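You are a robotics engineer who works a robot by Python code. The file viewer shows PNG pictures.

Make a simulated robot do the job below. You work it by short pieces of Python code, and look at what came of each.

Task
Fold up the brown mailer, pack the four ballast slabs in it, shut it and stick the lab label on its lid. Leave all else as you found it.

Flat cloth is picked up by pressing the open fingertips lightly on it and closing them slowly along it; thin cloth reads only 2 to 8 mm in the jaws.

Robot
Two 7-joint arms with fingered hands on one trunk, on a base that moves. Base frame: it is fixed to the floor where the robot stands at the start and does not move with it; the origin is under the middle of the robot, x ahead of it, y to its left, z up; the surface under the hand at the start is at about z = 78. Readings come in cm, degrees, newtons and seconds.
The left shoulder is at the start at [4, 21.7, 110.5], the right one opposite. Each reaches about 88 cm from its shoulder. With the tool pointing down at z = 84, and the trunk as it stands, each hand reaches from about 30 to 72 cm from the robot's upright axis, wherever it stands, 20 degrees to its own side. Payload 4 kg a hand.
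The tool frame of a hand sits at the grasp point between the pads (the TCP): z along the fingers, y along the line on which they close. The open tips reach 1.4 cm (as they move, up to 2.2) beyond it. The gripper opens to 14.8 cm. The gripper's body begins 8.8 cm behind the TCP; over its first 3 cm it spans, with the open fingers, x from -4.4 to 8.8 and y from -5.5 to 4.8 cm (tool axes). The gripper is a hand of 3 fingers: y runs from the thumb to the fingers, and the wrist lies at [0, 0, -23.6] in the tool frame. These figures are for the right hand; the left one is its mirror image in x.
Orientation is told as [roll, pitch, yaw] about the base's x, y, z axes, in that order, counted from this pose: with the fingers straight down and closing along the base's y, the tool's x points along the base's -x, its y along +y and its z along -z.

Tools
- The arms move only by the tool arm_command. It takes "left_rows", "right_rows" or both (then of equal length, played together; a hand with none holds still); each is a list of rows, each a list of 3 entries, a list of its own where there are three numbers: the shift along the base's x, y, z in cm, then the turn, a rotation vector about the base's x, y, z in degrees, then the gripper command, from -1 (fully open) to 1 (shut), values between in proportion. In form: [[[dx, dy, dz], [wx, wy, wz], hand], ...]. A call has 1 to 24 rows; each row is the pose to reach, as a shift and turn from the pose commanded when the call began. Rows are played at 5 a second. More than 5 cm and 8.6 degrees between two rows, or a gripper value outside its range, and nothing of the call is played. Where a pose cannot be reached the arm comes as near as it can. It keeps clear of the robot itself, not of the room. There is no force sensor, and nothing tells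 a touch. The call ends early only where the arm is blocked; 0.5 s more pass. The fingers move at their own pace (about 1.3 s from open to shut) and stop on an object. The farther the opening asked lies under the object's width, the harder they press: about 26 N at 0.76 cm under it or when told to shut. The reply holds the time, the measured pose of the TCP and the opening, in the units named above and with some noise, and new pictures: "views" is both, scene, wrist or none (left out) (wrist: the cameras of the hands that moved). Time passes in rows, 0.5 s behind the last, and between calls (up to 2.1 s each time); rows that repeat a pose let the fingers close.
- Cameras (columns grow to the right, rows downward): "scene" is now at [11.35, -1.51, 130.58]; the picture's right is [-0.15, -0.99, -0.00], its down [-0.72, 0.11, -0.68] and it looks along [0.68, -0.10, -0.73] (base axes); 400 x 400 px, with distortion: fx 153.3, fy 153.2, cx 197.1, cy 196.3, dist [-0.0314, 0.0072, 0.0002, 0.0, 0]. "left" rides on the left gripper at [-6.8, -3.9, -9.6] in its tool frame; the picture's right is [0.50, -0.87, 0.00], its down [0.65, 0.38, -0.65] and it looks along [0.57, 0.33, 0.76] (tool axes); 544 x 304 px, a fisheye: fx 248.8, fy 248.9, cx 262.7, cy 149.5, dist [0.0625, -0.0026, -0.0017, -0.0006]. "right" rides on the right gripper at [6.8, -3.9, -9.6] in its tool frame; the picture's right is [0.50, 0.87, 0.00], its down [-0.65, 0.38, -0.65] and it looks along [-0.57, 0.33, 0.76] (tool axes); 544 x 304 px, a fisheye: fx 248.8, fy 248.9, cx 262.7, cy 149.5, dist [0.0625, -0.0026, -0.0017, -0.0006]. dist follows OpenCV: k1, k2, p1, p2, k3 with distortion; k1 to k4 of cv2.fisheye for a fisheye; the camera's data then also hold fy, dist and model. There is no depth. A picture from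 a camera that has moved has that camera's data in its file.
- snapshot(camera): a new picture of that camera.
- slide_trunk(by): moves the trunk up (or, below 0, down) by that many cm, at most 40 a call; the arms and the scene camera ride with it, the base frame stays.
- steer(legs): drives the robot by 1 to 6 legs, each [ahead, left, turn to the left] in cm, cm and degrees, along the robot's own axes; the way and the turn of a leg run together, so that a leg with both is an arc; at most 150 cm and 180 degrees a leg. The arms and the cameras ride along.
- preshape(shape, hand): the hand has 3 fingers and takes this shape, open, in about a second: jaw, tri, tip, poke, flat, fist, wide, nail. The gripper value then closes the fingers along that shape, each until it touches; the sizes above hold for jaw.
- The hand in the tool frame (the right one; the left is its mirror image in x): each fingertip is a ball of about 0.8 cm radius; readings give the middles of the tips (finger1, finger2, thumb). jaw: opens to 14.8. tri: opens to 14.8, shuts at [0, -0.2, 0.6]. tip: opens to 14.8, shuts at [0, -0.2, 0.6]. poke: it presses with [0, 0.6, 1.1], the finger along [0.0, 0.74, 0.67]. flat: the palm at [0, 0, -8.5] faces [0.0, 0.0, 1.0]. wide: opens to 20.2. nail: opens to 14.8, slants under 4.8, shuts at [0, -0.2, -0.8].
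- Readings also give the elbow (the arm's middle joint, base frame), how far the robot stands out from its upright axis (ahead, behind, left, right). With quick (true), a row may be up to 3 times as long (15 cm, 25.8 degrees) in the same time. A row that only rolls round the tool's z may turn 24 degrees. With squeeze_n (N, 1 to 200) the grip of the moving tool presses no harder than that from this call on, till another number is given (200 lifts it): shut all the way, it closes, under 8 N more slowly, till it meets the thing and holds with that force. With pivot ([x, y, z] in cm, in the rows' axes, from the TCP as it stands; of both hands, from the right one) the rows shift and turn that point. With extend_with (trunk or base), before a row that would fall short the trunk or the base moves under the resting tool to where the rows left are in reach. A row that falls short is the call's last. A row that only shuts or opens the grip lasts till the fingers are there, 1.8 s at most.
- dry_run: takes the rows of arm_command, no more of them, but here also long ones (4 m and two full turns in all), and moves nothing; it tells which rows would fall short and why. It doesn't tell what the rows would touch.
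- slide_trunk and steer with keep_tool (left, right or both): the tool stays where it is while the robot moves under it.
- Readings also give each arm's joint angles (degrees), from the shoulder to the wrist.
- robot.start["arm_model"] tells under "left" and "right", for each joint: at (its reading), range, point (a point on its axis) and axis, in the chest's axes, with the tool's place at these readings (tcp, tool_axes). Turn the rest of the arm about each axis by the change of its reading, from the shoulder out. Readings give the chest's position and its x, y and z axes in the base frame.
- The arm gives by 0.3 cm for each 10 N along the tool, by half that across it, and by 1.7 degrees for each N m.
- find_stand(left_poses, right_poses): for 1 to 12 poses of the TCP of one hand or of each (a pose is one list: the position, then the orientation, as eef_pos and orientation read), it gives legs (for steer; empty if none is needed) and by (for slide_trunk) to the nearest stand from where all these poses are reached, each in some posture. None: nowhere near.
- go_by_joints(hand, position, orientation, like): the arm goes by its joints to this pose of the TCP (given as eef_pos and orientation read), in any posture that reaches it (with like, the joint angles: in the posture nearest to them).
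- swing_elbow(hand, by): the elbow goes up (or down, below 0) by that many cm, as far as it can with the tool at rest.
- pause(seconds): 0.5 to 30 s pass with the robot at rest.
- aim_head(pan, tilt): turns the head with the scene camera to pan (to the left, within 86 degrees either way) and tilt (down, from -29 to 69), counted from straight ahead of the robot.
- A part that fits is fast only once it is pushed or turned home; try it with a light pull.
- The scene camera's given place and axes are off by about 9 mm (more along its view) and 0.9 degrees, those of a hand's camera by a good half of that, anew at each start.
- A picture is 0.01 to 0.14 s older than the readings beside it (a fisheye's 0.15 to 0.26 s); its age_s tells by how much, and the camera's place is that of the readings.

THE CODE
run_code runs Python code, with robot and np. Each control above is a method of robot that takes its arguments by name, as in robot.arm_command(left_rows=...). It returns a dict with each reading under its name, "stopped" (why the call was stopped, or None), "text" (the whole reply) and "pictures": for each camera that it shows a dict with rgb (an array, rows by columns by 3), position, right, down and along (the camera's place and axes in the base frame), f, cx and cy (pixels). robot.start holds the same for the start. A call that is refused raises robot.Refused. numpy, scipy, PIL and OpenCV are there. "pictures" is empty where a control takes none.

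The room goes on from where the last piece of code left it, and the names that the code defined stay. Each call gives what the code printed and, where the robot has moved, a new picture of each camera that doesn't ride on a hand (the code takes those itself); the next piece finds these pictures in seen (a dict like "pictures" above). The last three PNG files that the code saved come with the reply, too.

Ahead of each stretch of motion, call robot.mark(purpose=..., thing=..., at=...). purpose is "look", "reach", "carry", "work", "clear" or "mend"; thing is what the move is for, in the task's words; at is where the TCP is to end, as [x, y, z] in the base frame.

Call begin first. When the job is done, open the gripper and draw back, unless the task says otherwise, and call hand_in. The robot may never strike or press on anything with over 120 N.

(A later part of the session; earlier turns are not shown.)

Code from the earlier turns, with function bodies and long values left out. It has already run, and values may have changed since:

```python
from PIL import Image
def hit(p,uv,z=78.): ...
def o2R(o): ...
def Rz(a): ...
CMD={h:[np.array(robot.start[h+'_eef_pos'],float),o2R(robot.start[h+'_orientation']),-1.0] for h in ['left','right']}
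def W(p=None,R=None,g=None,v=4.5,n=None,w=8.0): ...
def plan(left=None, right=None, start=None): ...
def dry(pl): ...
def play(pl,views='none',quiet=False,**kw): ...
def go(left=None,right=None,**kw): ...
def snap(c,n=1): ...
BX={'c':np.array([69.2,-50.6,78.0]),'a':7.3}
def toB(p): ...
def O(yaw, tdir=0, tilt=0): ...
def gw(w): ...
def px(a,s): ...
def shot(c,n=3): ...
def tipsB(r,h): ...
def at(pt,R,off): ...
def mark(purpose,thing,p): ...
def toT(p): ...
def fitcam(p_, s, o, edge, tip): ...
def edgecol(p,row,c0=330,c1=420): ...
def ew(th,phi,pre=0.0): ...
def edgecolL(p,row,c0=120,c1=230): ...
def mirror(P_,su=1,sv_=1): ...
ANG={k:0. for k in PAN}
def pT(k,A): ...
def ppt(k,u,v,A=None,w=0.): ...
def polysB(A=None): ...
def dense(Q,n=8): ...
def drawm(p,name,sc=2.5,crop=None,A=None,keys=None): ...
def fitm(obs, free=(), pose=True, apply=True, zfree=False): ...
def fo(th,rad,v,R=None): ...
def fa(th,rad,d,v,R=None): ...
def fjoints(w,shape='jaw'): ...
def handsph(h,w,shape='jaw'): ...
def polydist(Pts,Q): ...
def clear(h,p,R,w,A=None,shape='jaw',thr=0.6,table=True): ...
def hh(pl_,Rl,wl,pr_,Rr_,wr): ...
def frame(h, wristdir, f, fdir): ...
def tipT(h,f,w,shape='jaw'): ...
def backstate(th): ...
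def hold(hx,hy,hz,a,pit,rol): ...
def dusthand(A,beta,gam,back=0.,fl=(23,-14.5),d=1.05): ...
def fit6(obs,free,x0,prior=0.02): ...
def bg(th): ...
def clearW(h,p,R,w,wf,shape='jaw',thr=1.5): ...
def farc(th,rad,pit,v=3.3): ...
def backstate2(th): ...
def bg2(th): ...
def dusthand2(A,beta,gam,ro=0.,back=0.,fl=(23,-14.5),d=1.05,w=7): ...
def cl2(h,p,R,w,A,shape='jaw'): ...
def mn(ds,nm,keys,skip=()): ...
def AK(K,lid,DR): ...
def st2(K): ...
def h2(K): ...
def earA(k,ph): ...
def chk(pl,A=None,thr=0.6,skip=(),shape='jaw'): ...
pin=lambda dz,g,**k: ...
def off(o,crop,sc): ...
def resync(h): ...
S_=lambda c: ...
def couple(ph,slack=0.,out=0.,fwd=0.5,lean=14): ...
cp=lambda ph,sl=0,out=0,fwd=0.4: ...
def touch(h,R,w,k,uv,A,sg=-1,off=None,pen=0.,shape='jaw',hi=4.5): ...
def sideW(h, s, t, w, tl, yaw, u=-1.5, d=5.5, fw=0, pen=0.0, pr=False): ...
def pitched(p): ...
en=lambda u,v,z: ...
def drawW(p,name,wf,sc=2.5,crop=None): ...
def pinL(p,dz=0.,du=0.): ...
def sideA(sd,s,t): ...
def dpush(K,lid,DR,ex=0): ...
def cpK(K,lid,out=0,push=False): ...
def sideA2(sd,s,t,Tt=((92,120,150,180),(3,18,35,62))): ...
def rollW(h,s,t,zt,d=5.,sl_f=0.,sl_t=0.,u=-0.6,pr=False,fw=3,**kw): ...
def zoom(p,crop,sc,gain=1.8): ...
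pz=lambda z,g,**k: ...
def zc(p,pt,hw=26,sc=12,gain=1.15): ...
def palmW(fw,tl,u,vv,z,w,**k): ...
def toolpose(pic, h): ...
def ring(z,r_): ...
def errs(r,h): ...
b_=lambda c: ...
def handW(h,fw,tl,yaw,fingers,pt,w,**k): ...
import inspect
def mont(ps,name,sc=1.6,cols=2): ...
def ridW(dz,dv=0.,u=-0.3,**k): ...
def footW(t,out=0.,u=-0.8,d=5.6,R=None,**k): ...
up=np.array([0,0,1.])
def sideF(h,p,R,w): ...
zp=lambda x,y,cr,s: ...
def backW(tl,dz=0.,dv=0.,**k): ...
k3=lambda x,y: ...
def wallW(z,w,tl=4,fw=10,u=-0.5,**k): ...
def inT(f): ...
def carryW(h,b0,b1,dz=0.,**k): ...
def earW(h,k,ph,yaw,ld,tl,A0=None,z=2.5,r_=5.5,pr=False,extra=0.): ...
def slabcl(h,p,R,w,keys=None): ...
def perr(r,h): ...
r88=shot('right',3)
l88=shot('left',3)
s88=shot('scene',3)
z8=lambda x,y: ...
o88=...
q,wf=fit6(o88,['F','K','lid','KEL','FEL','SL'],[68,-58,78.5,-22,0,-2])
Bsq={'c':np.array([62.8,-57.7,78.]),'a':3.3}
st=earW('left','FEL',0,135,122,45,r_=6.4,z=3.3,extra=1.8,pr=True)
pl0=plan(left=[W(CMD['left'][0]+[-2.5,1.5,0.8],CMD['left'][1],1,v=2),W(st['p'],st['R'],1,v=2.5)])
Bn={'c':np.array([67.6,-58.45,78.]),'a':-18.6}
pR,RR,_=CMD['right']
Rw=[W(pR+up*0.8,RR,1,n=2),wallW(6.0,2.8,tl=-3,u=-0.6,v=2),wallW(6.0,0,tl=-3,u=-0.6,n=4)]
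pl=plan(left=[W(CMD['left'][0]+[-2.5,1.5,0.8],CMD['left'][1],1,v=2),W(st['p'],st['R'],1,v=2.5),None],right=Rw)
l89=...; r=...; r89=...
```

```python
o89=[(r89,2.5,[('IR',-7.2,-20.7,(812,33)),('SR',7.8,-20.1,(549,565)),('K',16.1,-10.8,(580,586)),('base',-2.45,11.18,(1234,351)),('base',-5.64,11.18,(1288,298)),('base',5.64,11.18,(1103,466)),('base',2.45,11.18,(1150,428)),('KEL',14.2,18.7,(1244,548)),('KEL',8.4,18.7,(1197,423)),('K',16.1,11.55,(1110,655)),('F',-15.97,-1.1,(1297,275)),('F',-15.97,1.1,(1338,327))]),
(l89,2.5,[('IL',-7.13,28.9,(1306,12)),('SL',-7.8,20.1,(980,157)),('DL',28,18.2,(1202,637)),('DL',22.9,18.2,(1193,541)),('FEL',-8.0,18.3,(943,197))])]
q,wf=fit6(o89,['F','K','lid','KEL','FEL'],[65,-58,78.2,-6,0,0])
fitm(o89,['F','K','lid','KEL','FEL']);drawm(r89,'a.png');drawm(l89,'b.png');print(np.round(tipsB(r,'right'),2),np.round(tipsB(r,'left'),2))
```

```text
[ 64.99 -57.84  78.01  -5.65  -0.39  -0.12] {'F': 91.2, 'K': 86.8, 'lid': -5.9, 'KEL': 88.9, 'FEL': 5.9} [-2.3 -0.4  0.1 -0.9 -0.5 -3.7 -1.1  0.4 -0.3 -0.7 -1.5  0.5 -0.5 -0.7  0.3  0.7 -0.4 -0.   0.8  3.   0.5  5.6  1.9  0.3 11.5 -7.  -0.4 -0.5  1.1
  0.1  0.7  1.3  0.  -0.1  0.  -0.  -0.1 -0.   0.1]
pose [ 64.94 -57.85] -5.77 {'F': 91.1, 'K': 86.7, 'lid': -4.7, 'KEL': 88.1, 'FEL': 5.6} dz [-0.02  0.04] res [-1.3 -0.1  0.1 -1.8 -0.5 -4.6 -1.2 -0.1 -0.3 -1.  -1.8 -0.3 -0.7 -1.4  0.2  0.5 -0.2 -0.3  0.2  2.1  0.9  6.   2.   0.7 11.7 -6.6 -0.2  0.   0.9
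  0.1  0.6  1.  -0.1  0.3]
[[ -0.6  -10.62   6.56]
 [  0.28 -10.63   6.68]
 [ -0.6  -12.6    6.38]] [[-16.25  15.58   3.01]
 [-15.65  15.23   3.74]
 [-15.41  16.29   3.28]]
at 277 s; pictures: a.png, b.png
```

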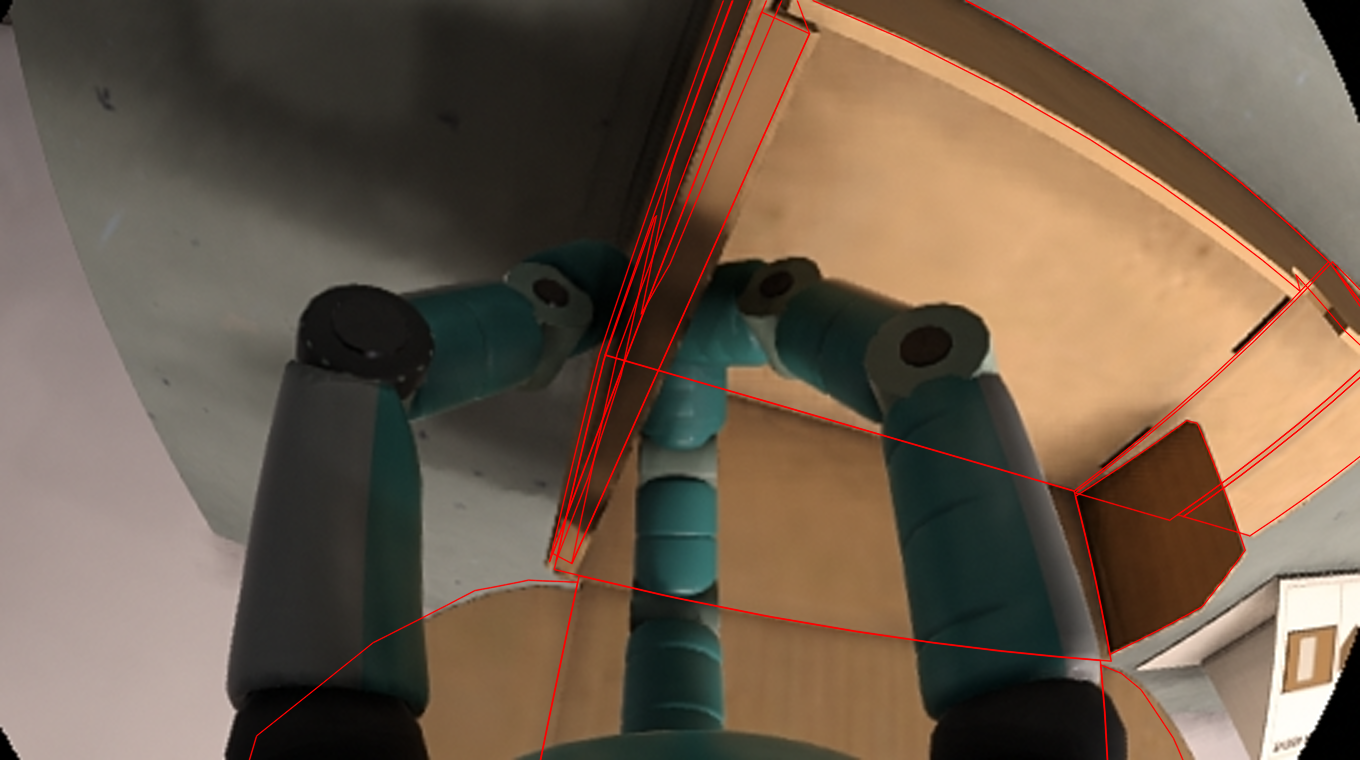

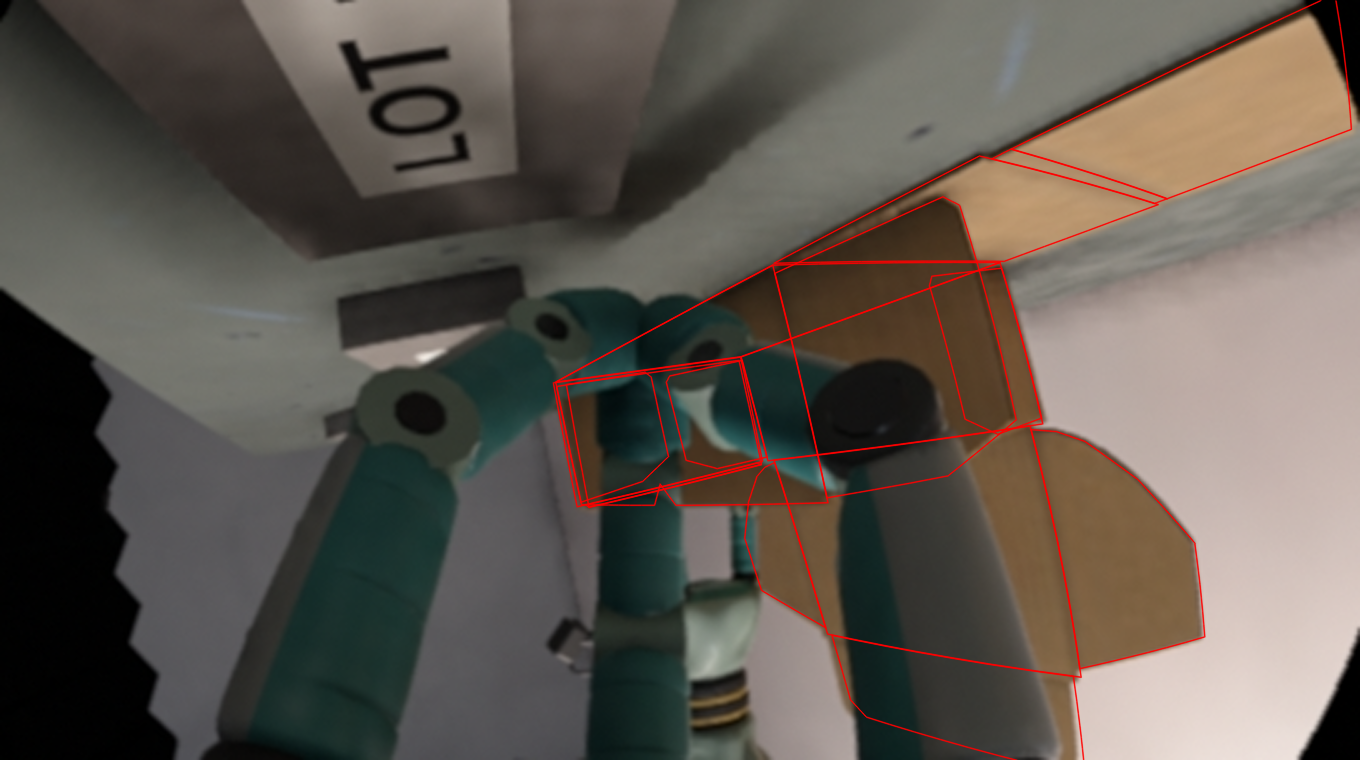

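```python
bu=Rz(BX['a'])@np.array([1,0,0.]);bv=Rz(BX['a'])@np.array([0,1,0.])
RF=O(94,-160,13)
def fW(z,wd,du=0.,vv=-3.8,**k):
    of=np.array([0,-(wd/2+.8)/4,0.6]);return W(at((-7.6+du,vv,z),RF,of),RF,gw(wd),**k)
pR,RR,_=CMD['right']
Rw=[W(pR+up*0.2+bv*0.2,RR,gw(3.0),n=2),W(pR+up*5.6+bv*0.3,RR,gw(3.0),v=3),W(pR+up*6.4+bv*1.2-bu*1.0,Rz(15)@RR,gw(3.0),n=1),fW(11.8,3.0,v=2,w=20),fW(5.9,3.0,v=2.2),fW(5.9,0,n=4)]
pl=plan(right=Rw);chk(pl,thr=0.45);d=dry(pl)
```

```text
0  right [ -0.5 -11.    6.7] {'IR:f2tip': -0.3, 'SR:thtip': -0.1, 'IR:f2L1': -0.0, 'KER:f2tip': 0.0, 'FER:thtip': 0.1, 'SR:f2tip': 0.2, 'IR:f1tip': 0.3}
1  right [ -0.5 -10.9   6.8] {'IR:f2tip': -0.0, 'IR:f2L1': 0.3, 'KER:f2tip': 0.4}
2  right [ -0.5 -10.9   9.5] {'TR:f2tip': 0.1, 'IR:f2tip': 0.1}
14  right [-8.2 -3.9  6.4] {'F:f1tip': 0.4}
15  right [-8.1 -3.9  6.4] {'F:f1tip': 0.1, 'F:thtip': 0.2, 'F:f2tip': 0.3}
16  right [-8.  -3.9  6.4] {'F:f1tip': -0.1, 'F:thtip': -0.1, 'F:f2tip': 0.0, 'F:f1L1': 0.4}
17  right [-7.9 -3.9  6.4] {'F:f1tip': -0.4, 'F:thtip': -0.3, 'F:f2tip': -0.3, 'F:f1L1': 0.2, 'F:thL1': 0.3, 'F:f2L1': 0.4}
18 rows; every row is in reach
right fingertips at the last pose, as now bent (base frame): [[56.4, -61.4, 84.5], [56.3, -60.4, 84.5], [58.3, -60.9, 84.6]]
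at 277 s; pictures: scene
```

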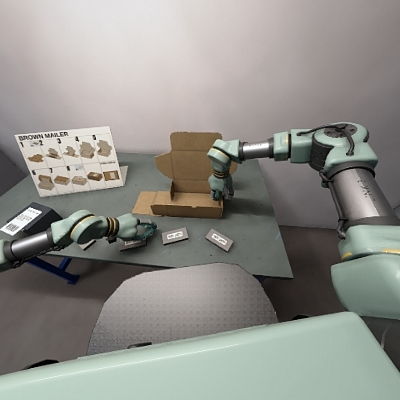

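```python
Rw=[wallW(6.2,3.8,tl=-3,u=-0.4,n=3),W(wallW(12.0,3.8,tl=-3,u=-0.6)['p'],Rz(18)@wallW(12,3.8,tl=-3)['R'],gw(3.8),v=2),fW(11.8,3.2,v=2),fW(5.9,3.2,v=2.2),fW(5.9,0,n=4)]
pl=plan(right=Rw);chk(pl,thr=0.4)
if 'every row' in dry(pl)['text']:
    mark('reach','front wall of the brown mailer',pl['right'][-1][0]);r=play(pl,quiet=True);errs(r,'right');print(np.round(tipsB(r,'right'),2))
    pR,RR,_=CMD['right'];r=go(right=[W(pR-up*0.6,RR,1,n=1),W(pR-up*0.95-bu*0.5,RR,1,n=2)]);errs(r,'right');print(np.round(tipsB(r,'right'),2))
    r90=shot('right',3);l90=shot('left',3);drawm(r90,'a.png');drawm(l90,'b.png')
```

```text
0  right [ -0.5 -11.    6.6] {'IR:f2tip': -0.2, 'SR:thtip': -0.2, 'FER:thtip': -0.0, 'IR:f2L1': 0.1, 'IR:f1tip': 0.1, 'KER:f2tip': 0.1, 'SR:f2tip': 0.3}
1  right [ -0.5 -10.9   6.7] {'IR:f2tip': 0.3, 'SR:thtip': 0.3}
20  right [-8.1 -3.9  6.4] {'F:f1tip': 0.2, 'F:thtip': 0.3, 'F:f2tip': 0.4}
21  right [-8.  -3.9  6.4] {'F:f1tip': -0.1, 'F:thtip': -0.0, 'F:f2tip': 0.1}
22  right [-7.9 -3.9  6.4] {'F:f1tip': -0.4, 'F:thtip': -0.3, 'F:f2tip': -0.3, 'F:f1L1': 0.2, 'F:thL1': 0.3, 'F:f2L1': 0.4}
23 rows; every row is in reach
right fingertips at the last pose, as now bent (base frame): [[56.4, -61.4, 84.5], [56.3, -60.4, 84.5], [58.3, -60.9, 84.6]]
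err box [-0.05  0.03  0.33] rot [-1.7  0.4 -0.6]
[[-8.16 -4.39  6.04]
 [-8.18 -3.25  6.12]
 [-6.65 -3.77  6.37]]
t 283.2 stopped None
  left [ 50.48 -40.13  81.8 ] [13.3, 43.6, 143.3] w 0.0 err [ 0.01 -0.06 -0.17] 0.7 ('J', [58.1, 57.5, -79.6, 124.1, -131.2, 47.3, 98.7], 'elb', [24.69, -4.38, 102.32])
  right [ 56.28 -60.86  84.5 ] [-12.1, -1.8, 87.9] w 0.45 err [ 0.11 -0.02  1.01] 1.9 ('J', [104.7, 22.4, -121.0, 111.1, -119.6, 71.7, 78.9], 'elb', [47.72, -85.99, 120.61])
err box [ 0.11 -0.01  1.01] rot [-1.8  0.3 -0.7]
[[-8.43 -4.43  5.96]
 [-8.53 -3.3   5.98]
 [-7.18 -3.8   6.23]]
at 283 s; pictures: scene, a.png, b.png
```

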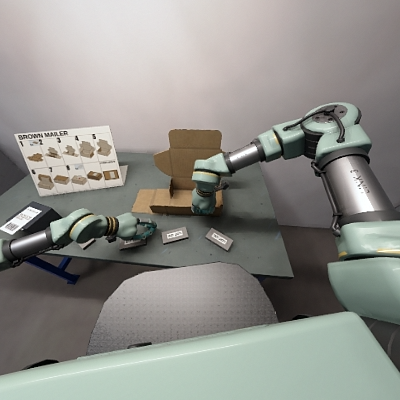

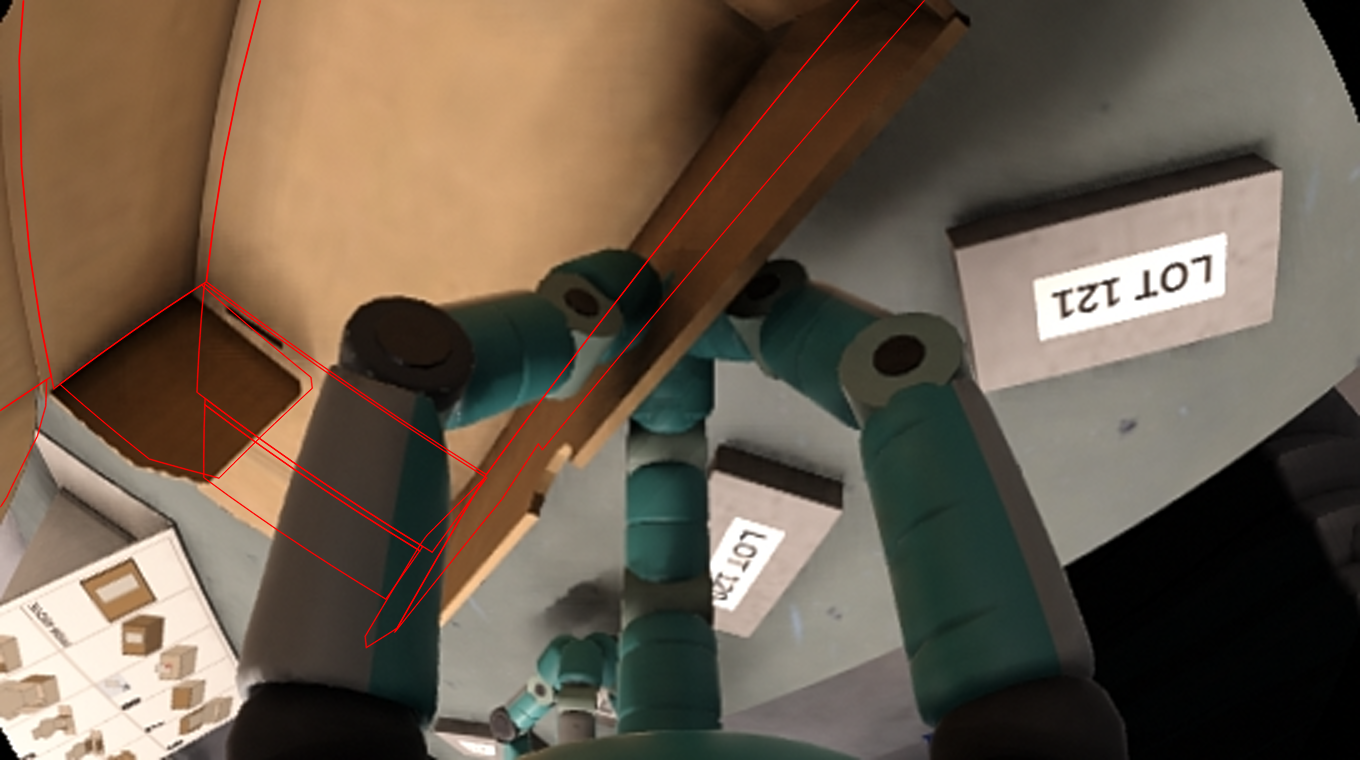

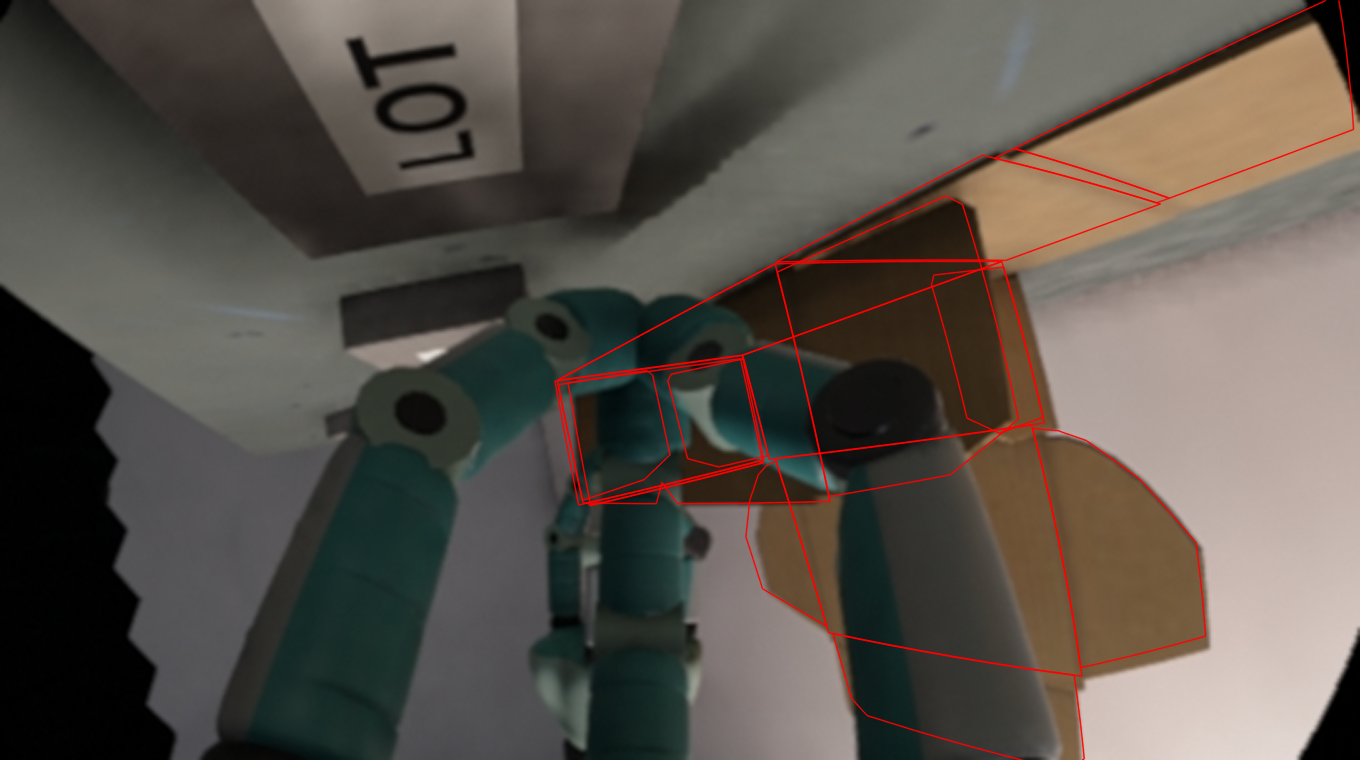

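```python
o90=[(r90,2.5,[('base',7.7,11.55,(197,292)),('base',5.64,11.18,(227,309)),('base',2.45,11.18,(283,346)),('K',16.1,11.55,(48,393)),('KEL',14.2,18.7,(207,481)),('KEL',8.4,18.7,(301,391)),('F',-15.97,-1.1,(578,465)),('F',-15.97,1.1,(534,515)),('F',-15.97,-11.55,(962,22))]),
(l90,2.5,[('SL',-7.8,20.1,(990,168)),('DL',28,18.2,(1209,648)),('DL',22.9,18.2,(1201,549)),('FEL',-8.0,18.3,(960,199)),('K',16.1,11.55,(1055,428)),('K',7.7,11.55,(1016,273))])]
fitm(o90,['F','K','lid','KEL','FEL'])
bu=Rz(BX['a'])@np.array([1,0,0.]);bv=Rz(BX['a'])@np.array([0,1,0.])
FS=[(0,135,122,45,6.2,2.8),(22,136,116,44,5.9,2.7),(45,138,109,43,5.6,2.6),(68,141,102,41,5.4,2.5),(90,144,95,39,5.3,2.5),(112,147,88,37,5.3,2.5),(134,150,82,36,5.3,2.5)]
ws=[earW('left','FEL',ph,y,l,t,r_=r_,z=z,pr=True,extra=0.5 if ph==0 else 0) for ph,y,l,t,r_,z in FS]
print([slabcl('left',w_['p'],w_['R'],0)[0] for w_ in ws],[hh(w_['p'],w_['R'],0,CMD['right'][0],CMD['right'][1],0)[0] for w_ in ws]);d=dry(plan(left=ws))
```

```text
pose [ 65.71 -57.63] -4.2 {'F': 79.9, 'K': 87.0, 'lid': -0.7, 'KEL': 85.5, 'FEL': 6.8} dz [0.08 0.28] res [ 0.1 -2.8  1.4 -2.4  0.9 -1.9 -0.3 -0.3  0.9 -0.2  0.   0.2 -0.9  2.2  0.1  1.5  0.4 -0.7  0.9 -1.3  1.3  0.5  1.7  0.6 -0.6  4.3  0.8 -1.1 -0.4
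 -3.9]
FEL 0 (135, 122, 45) [-10.3  17.8   2.7] thL1 1.68 {} (1.5, 'table:f1tip') 43.6 [ 52.4 -26.   83.1]
FEL 22 (136, 116, 44) [-7.5 17.6  3.1] f2L1 1.62 {} (1.6, 'SL:f1tip') 47.7 [ 55.7 -26.2  83.6]
FEL 45 (138, 109, 43) [-5.6 16.9  3.3] f2L1 1.95 {} (1.8, 'SL:f1tip') 51.1 [ 57.9 -27.   84. ]
FEL 68 (141, 102, 41) [-4.  15.4  3.5] f2L1 2.0 {'SL:thtip': 2.0} (2.0, 'SL:thtip') 54.1 [ 59.7 -28.6  84.8]
FEL 90 (144, 95, 39) [-2.9 13.3  3.7] f2L1 1.7 {'KEL:f2L2': 1.9} (2.1, 'SL:thtip') 56.3 [ 60.8 -31.   85.6]
FEL 112 (147, 88, 37) [-2.8 10.8  3.7] f2tip 1.29 {} (2.1, 'SL:thtip') 57.6 [ 61.  -33.7  86.5]
FEL 134 (150, 82, 36) [-3.3  9.1  3.6] f1L1 1.66 {} (2.3, 'SL:thL1') 58.4 [ 60.6 -35.6  87. ]
[2.5, 5.4, 7.3, 9.3, 11.2, 11.0, 10.4] [16.3, 16.7, 16.7, 16.3, 15.1, 13.1, 11.3]
13 rows; every row is in reach
left fingertips at the last pose, as now bent (base frame): [[62.6, -48.5, 81.6], [63.4, -48.9, 81.9], [63.5, -48.0, 81.4]]
at 283 s; pictures: scene
```

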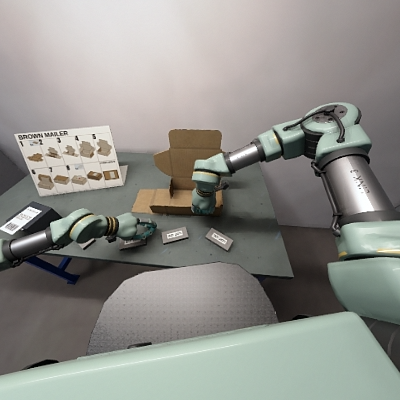

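```python
pR,RR,_=CMD['right'];mark('work','front wall of the brown mailer',pR+bu*0.55);r=go(right=[W(pR+bu*0.55+up*0.05,RR,1,n=2)],quiet=True);errs(r,'right');print(np.round(tipsB(r,'right'),2))
r91=shot('right',3);drawm(r91,'a.png');Image.fromarray(np.hstack([zoom(r90,(280,0,400,80),7,1.8),zoom(r91,(280,0,400,80),7,1.8)])).save('b.png')
```

```text
err box [-0.01  0.03  0.96] rot [-1.8  0.4 -0.6]
[[-9.11 -4.35  5.99]
 [-8.95 -3.3   5.98]
 [-7.61 -3.84  6.23]]
at 284 s; pictures: scene, a.png, b.png
```

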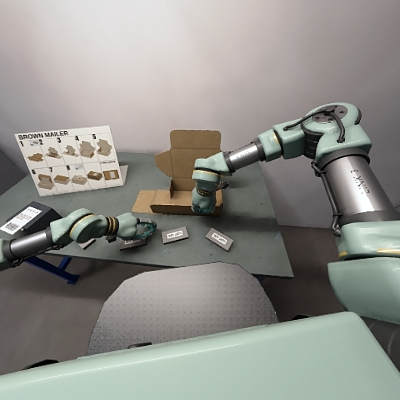

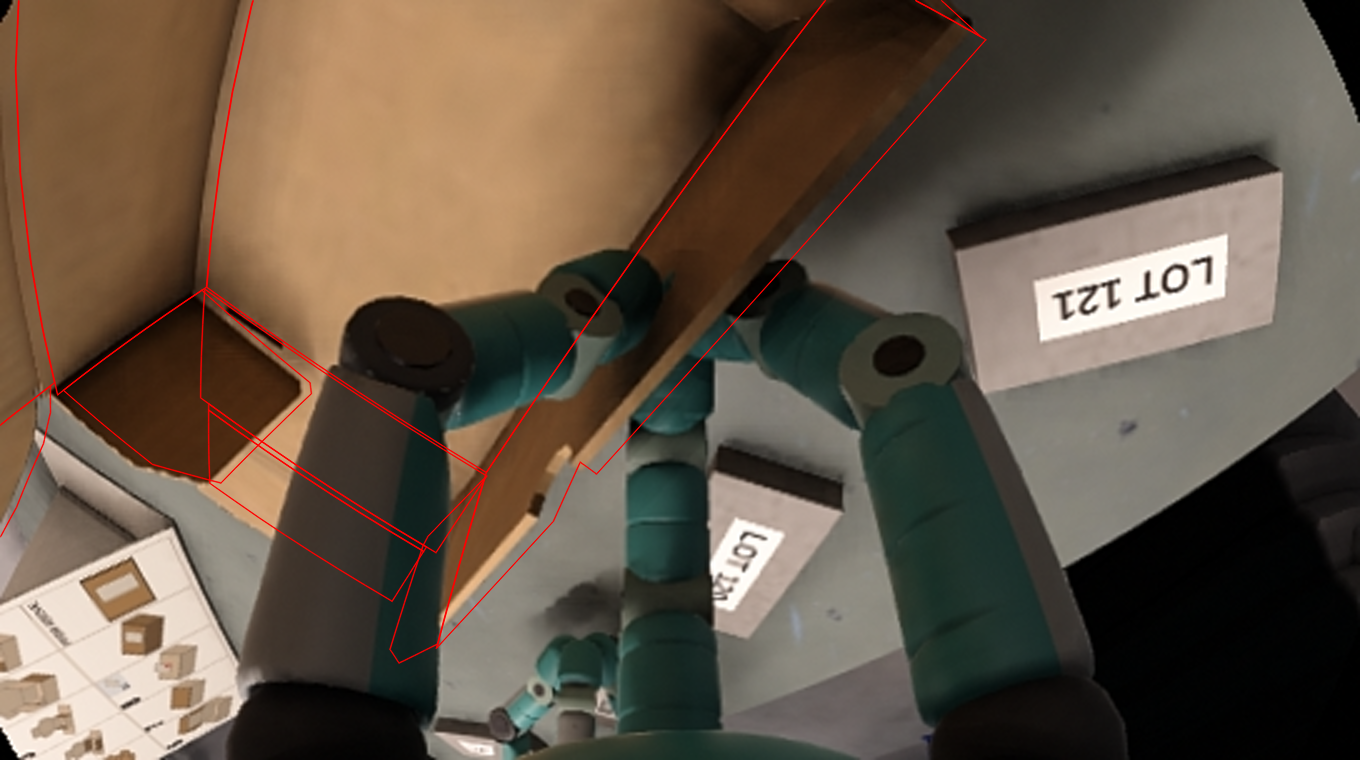

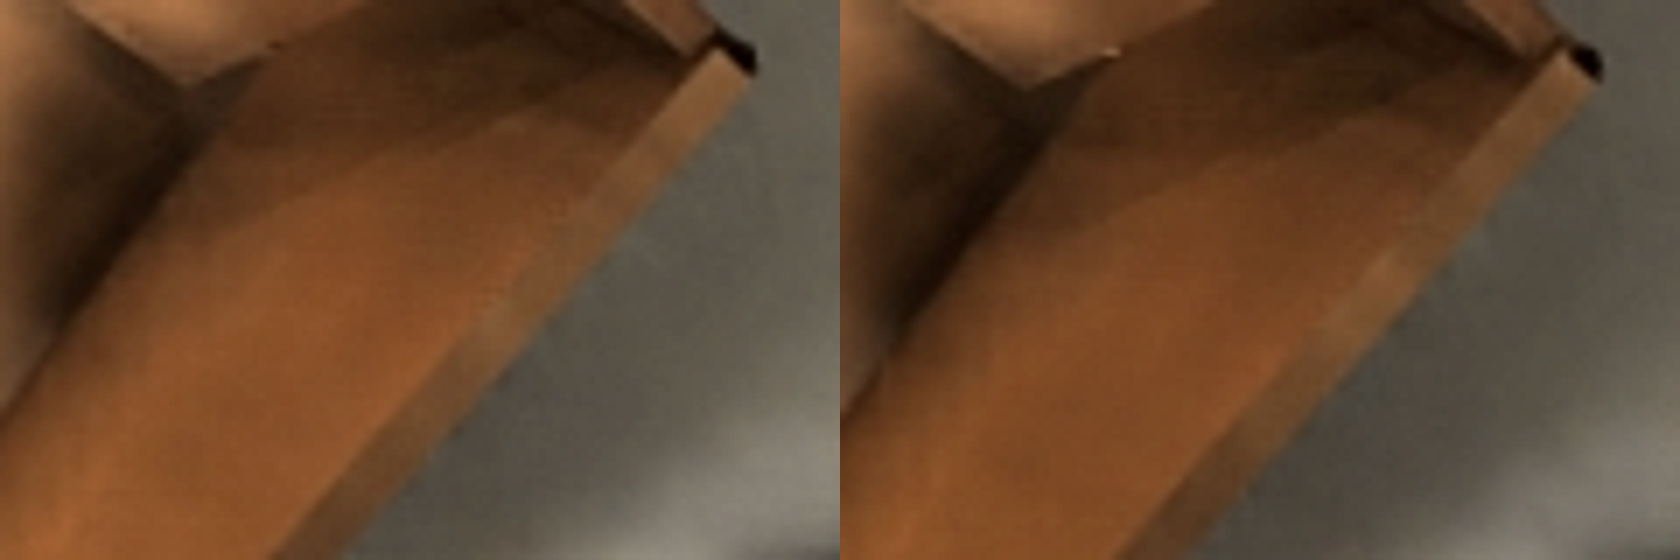

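```python
r92=shot('right',3)
for p in (r90,r91,r92): print(np.round(p['position'],2),np.round(p['along'],3),p.get('age_s'),np.round(toB(hit(p,px((948,229),2.5),78)),2))
print(r['text'][:420]);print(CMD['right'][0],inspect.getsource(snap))
Image.fromarray(np.hstack([zoom(r90,(360,50,544,170),5,1.2),zoom(r92,(360,50,544,170),5,1.2)])).save('b.png')
```

```text
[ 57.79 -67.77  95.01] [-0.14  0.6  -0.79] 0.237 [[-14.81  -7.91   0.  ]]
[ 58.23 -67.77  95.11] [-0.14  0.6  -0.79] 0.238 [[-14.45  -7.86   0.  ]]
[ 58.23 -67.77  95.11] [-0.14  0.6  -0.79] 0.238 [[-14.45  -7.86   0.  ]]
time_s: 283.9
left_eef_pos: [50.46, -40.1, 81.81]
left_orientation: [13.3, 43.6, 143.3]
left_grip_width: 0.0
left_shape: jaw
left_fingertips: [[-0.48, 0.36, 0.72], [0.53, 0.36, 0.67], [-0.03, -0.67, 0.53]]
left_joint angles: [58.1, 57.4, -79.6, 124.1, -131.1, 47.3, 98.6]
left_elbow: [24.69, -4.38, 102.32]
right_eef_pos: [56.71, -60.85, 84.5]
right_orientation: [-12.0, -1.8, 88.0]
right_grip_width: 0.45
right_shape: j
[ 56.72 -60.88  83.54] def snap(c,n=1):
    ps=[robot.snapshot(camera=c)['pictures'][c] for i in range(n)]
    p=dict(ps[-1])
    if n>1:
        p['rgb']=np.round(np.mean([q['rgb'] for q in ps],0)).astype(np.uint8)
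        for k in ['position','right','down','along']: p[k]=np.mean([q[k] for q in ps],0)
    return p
at 284 s; pictures: b.png
```

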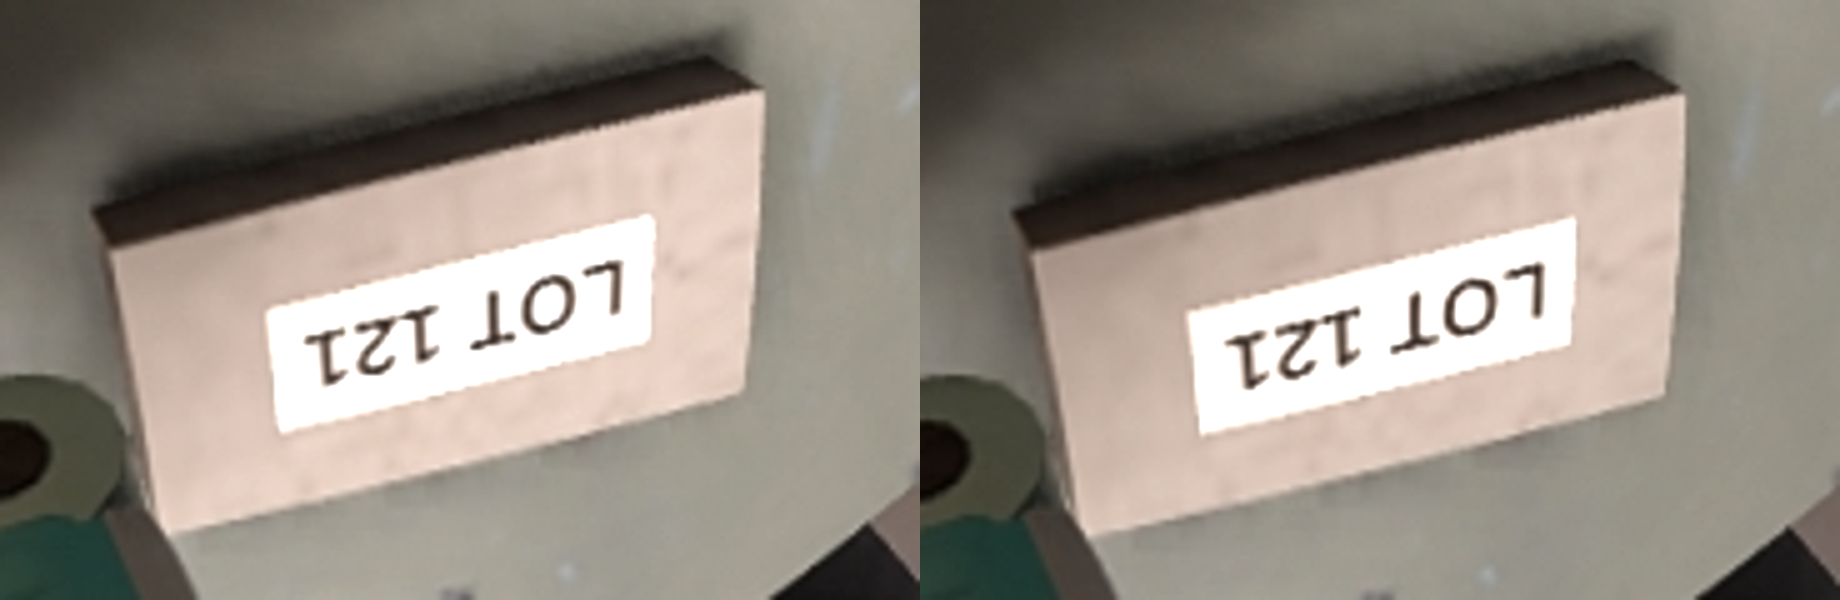

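```python
for c in [(765,30),(722,0),(797,19)]: print(np.round(toB(hit(r91,px(c,2.5),78.5)),2))
print(np.round(toB(r91['position']),2),[np.round(toB(hit(r91,px(c,2.5),78.3)),2) for c in [(785,35),(640,240),(207,100),(227,309),(283,346)]])
print(toB(hit(r91,px((962,24),2.5),86.5)))
Image.fromarray(zoom(r91,(230,0,400,110),9,2.0)).save('b.png')
```

```text
[[-6.97 -9.02  0.5 ]]
[[-5.66 -9.02  0.5 ]]
[[-7.44 -9.73  0.5 ]]
[ -6.72 -10.66  17.11] [array([[-7.45, -9.2 ,  0.3 ]]), array([[-7.56, -1.94,  0.3 ]]), array([[8.85, 2.59, 0.3 ]]), array([[ 6.34, 11.99,  0.3 ]]), array([[ 3.02, 11.85,  0.3 ]])]
[[ -8.78 -11.48   8.5 ]]
at 284 s; pictures: b.png
```

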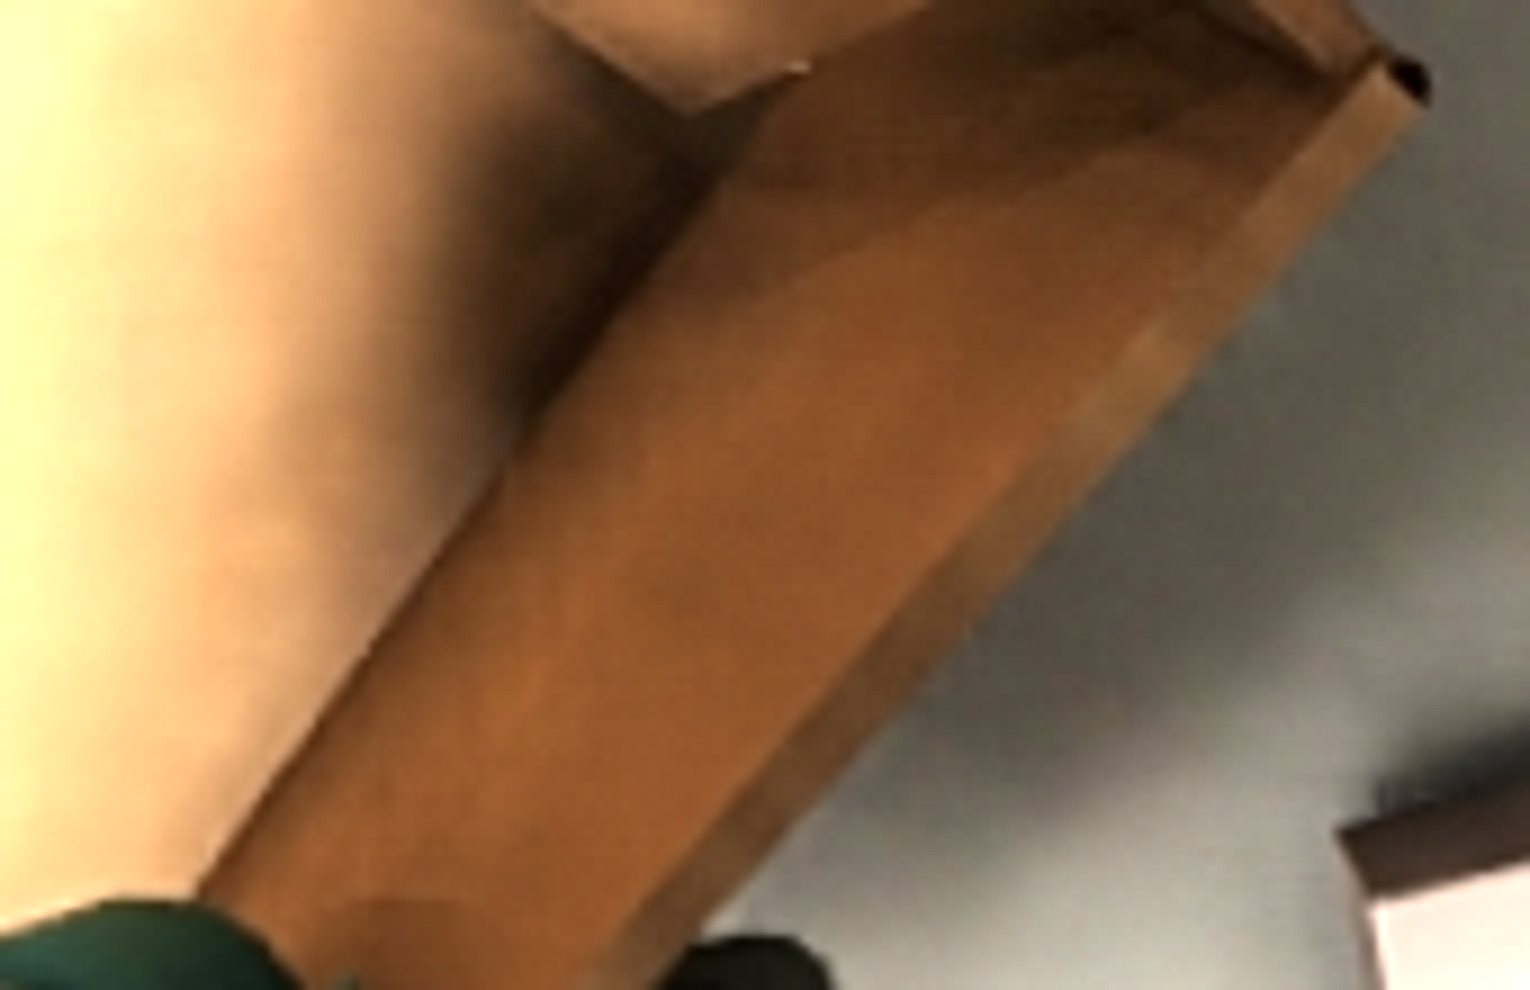

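```python
l91=shot('left',3);drawm(l91,'a.png')
o91=[(r91,2.5,[('base',7.7,11.55,(197,292)),('base',5.64,11.18,(227,309)),('base',2.45,11.18,(283,346)),('K',16.1,11.55,(48,393)),('KEL',14.2,18.7,(207,481)),('KEL',8.4,18.7,(301,391)),('F',-15.97,-1.1,(578,465)),('F',-15.97,1.1,(534,515)),('F',-15.97,-11.55,(962,24)),('IR',-7.13,-28.9,(765,30))]),
(l91,2.5,o90[1][2])]
q,wf=fit6(o91,['F','K','lid','KEL','FEL','IR'],[65.7,-57.6,78.5,-4,-3,0]);drawW(l91,'b.png',wf)
```

```text
[ 65.91 -57.56  78.16  -4.62  -1.01  -0.78] {'F': 82.6, 'K': 85.9, 'lid': -1.7, 'KEL': 89.2, 'FEL': 2.9, 'IR': 90.9} [-0.8 -1.2  0.9 -0.8  0.8 -0.4 -1.8  1.2  0.2 -0.   0.1  0.  -0.1  0.2  0.4 -0.2  0.3 -0.7  0.7  0.5  5.1 -1.5  0.2 -0.   1.   1.1 -0.4  1.8  1.1
 -0.3  0.9 -2.8  0.1 -0.  -0.   0.1 -0.1 -0.3]
at 284 s; pictures: a.png, b.png
```

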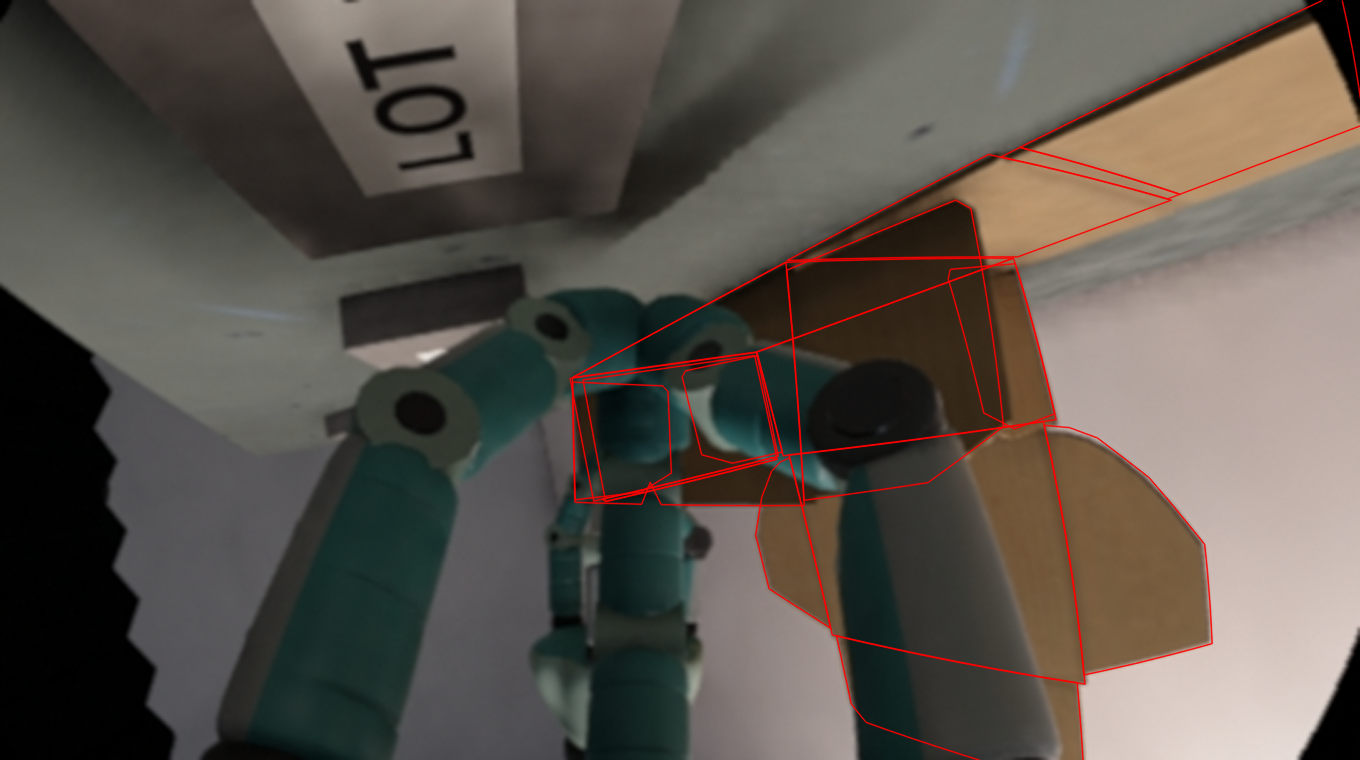

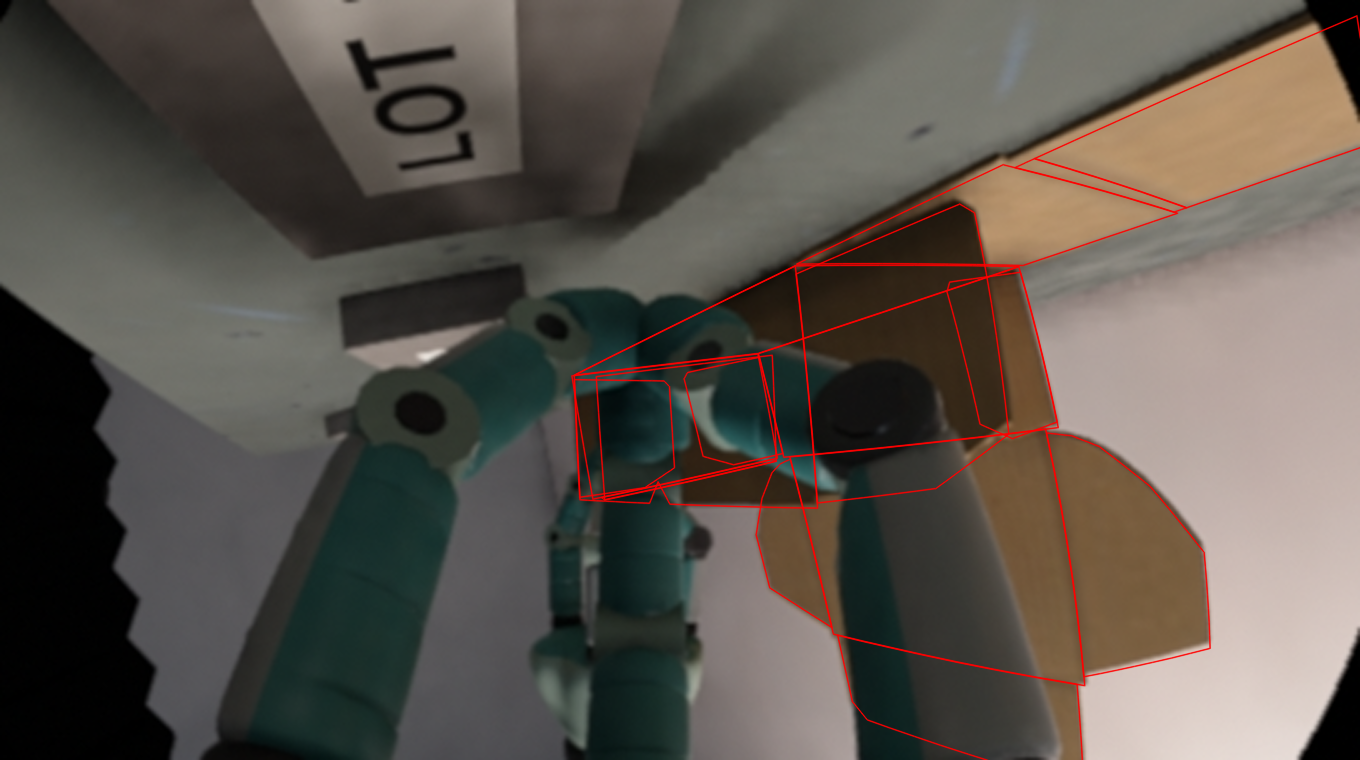

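```python
Ra=o2R(r['right_orientation']);CMD['right'][1]=Ra;CMD['right'][0]=CMD['right'][0]+[0.08,0.05,0.17]
BX['c']=np.array([65.8,-57.6,78.]);BX['a']=-4.4;ANG.update(F=86,K=86.5,lid=-1,KEL=87,FEL=4,IR=92)
bu=Rz(BX['a'])@np.array([1,0,0.]);bv=Rz(BX['a'])@np.array([0,1,0.])
FS=[(4,135,122,45,6.2,2.8),(24,136,116,44,5.9,2.6),(46,138,109,43,5.6,2.4),(68,141,102,41,5.4,2.4),(90,144,95,39,5.3,2.4),(112,147,88,37,5.3,2.4),(134,150,82,36,5.3,2.4)]
ws=[earW('left','FEL',ph,y,l,t,r_=r_,z=z,extra=0.4 if ph==4 else 0) for ph,y,l,t,r_,z in FS]
pR,RR,_=CMD['right']
mark('work','left front ear of the brown mailer',ws[-1]['p'])
r=play(plan(left=ws[:3],right=[W(pR+bu*0.25,RR,1),None,None]),quiet=True);errs(r,'left');errs(r,'right')
s93=shot('scene',2);l93=shot('left',1);drawm(l93,'b.png',A=earA('FEL',44));drawm(s93,'a.png',7,(110,110,260,230),A=earA('FEL',46))
```

```text
err box [ 0.05 -0.15 -0.06] rot [-0.2  0.1 -0.1]
err box [0.02 0.01 0.84] rot [ 0.  -0.1 -0.1]
at 286 s; pictures: scene, b.png, a.png
```

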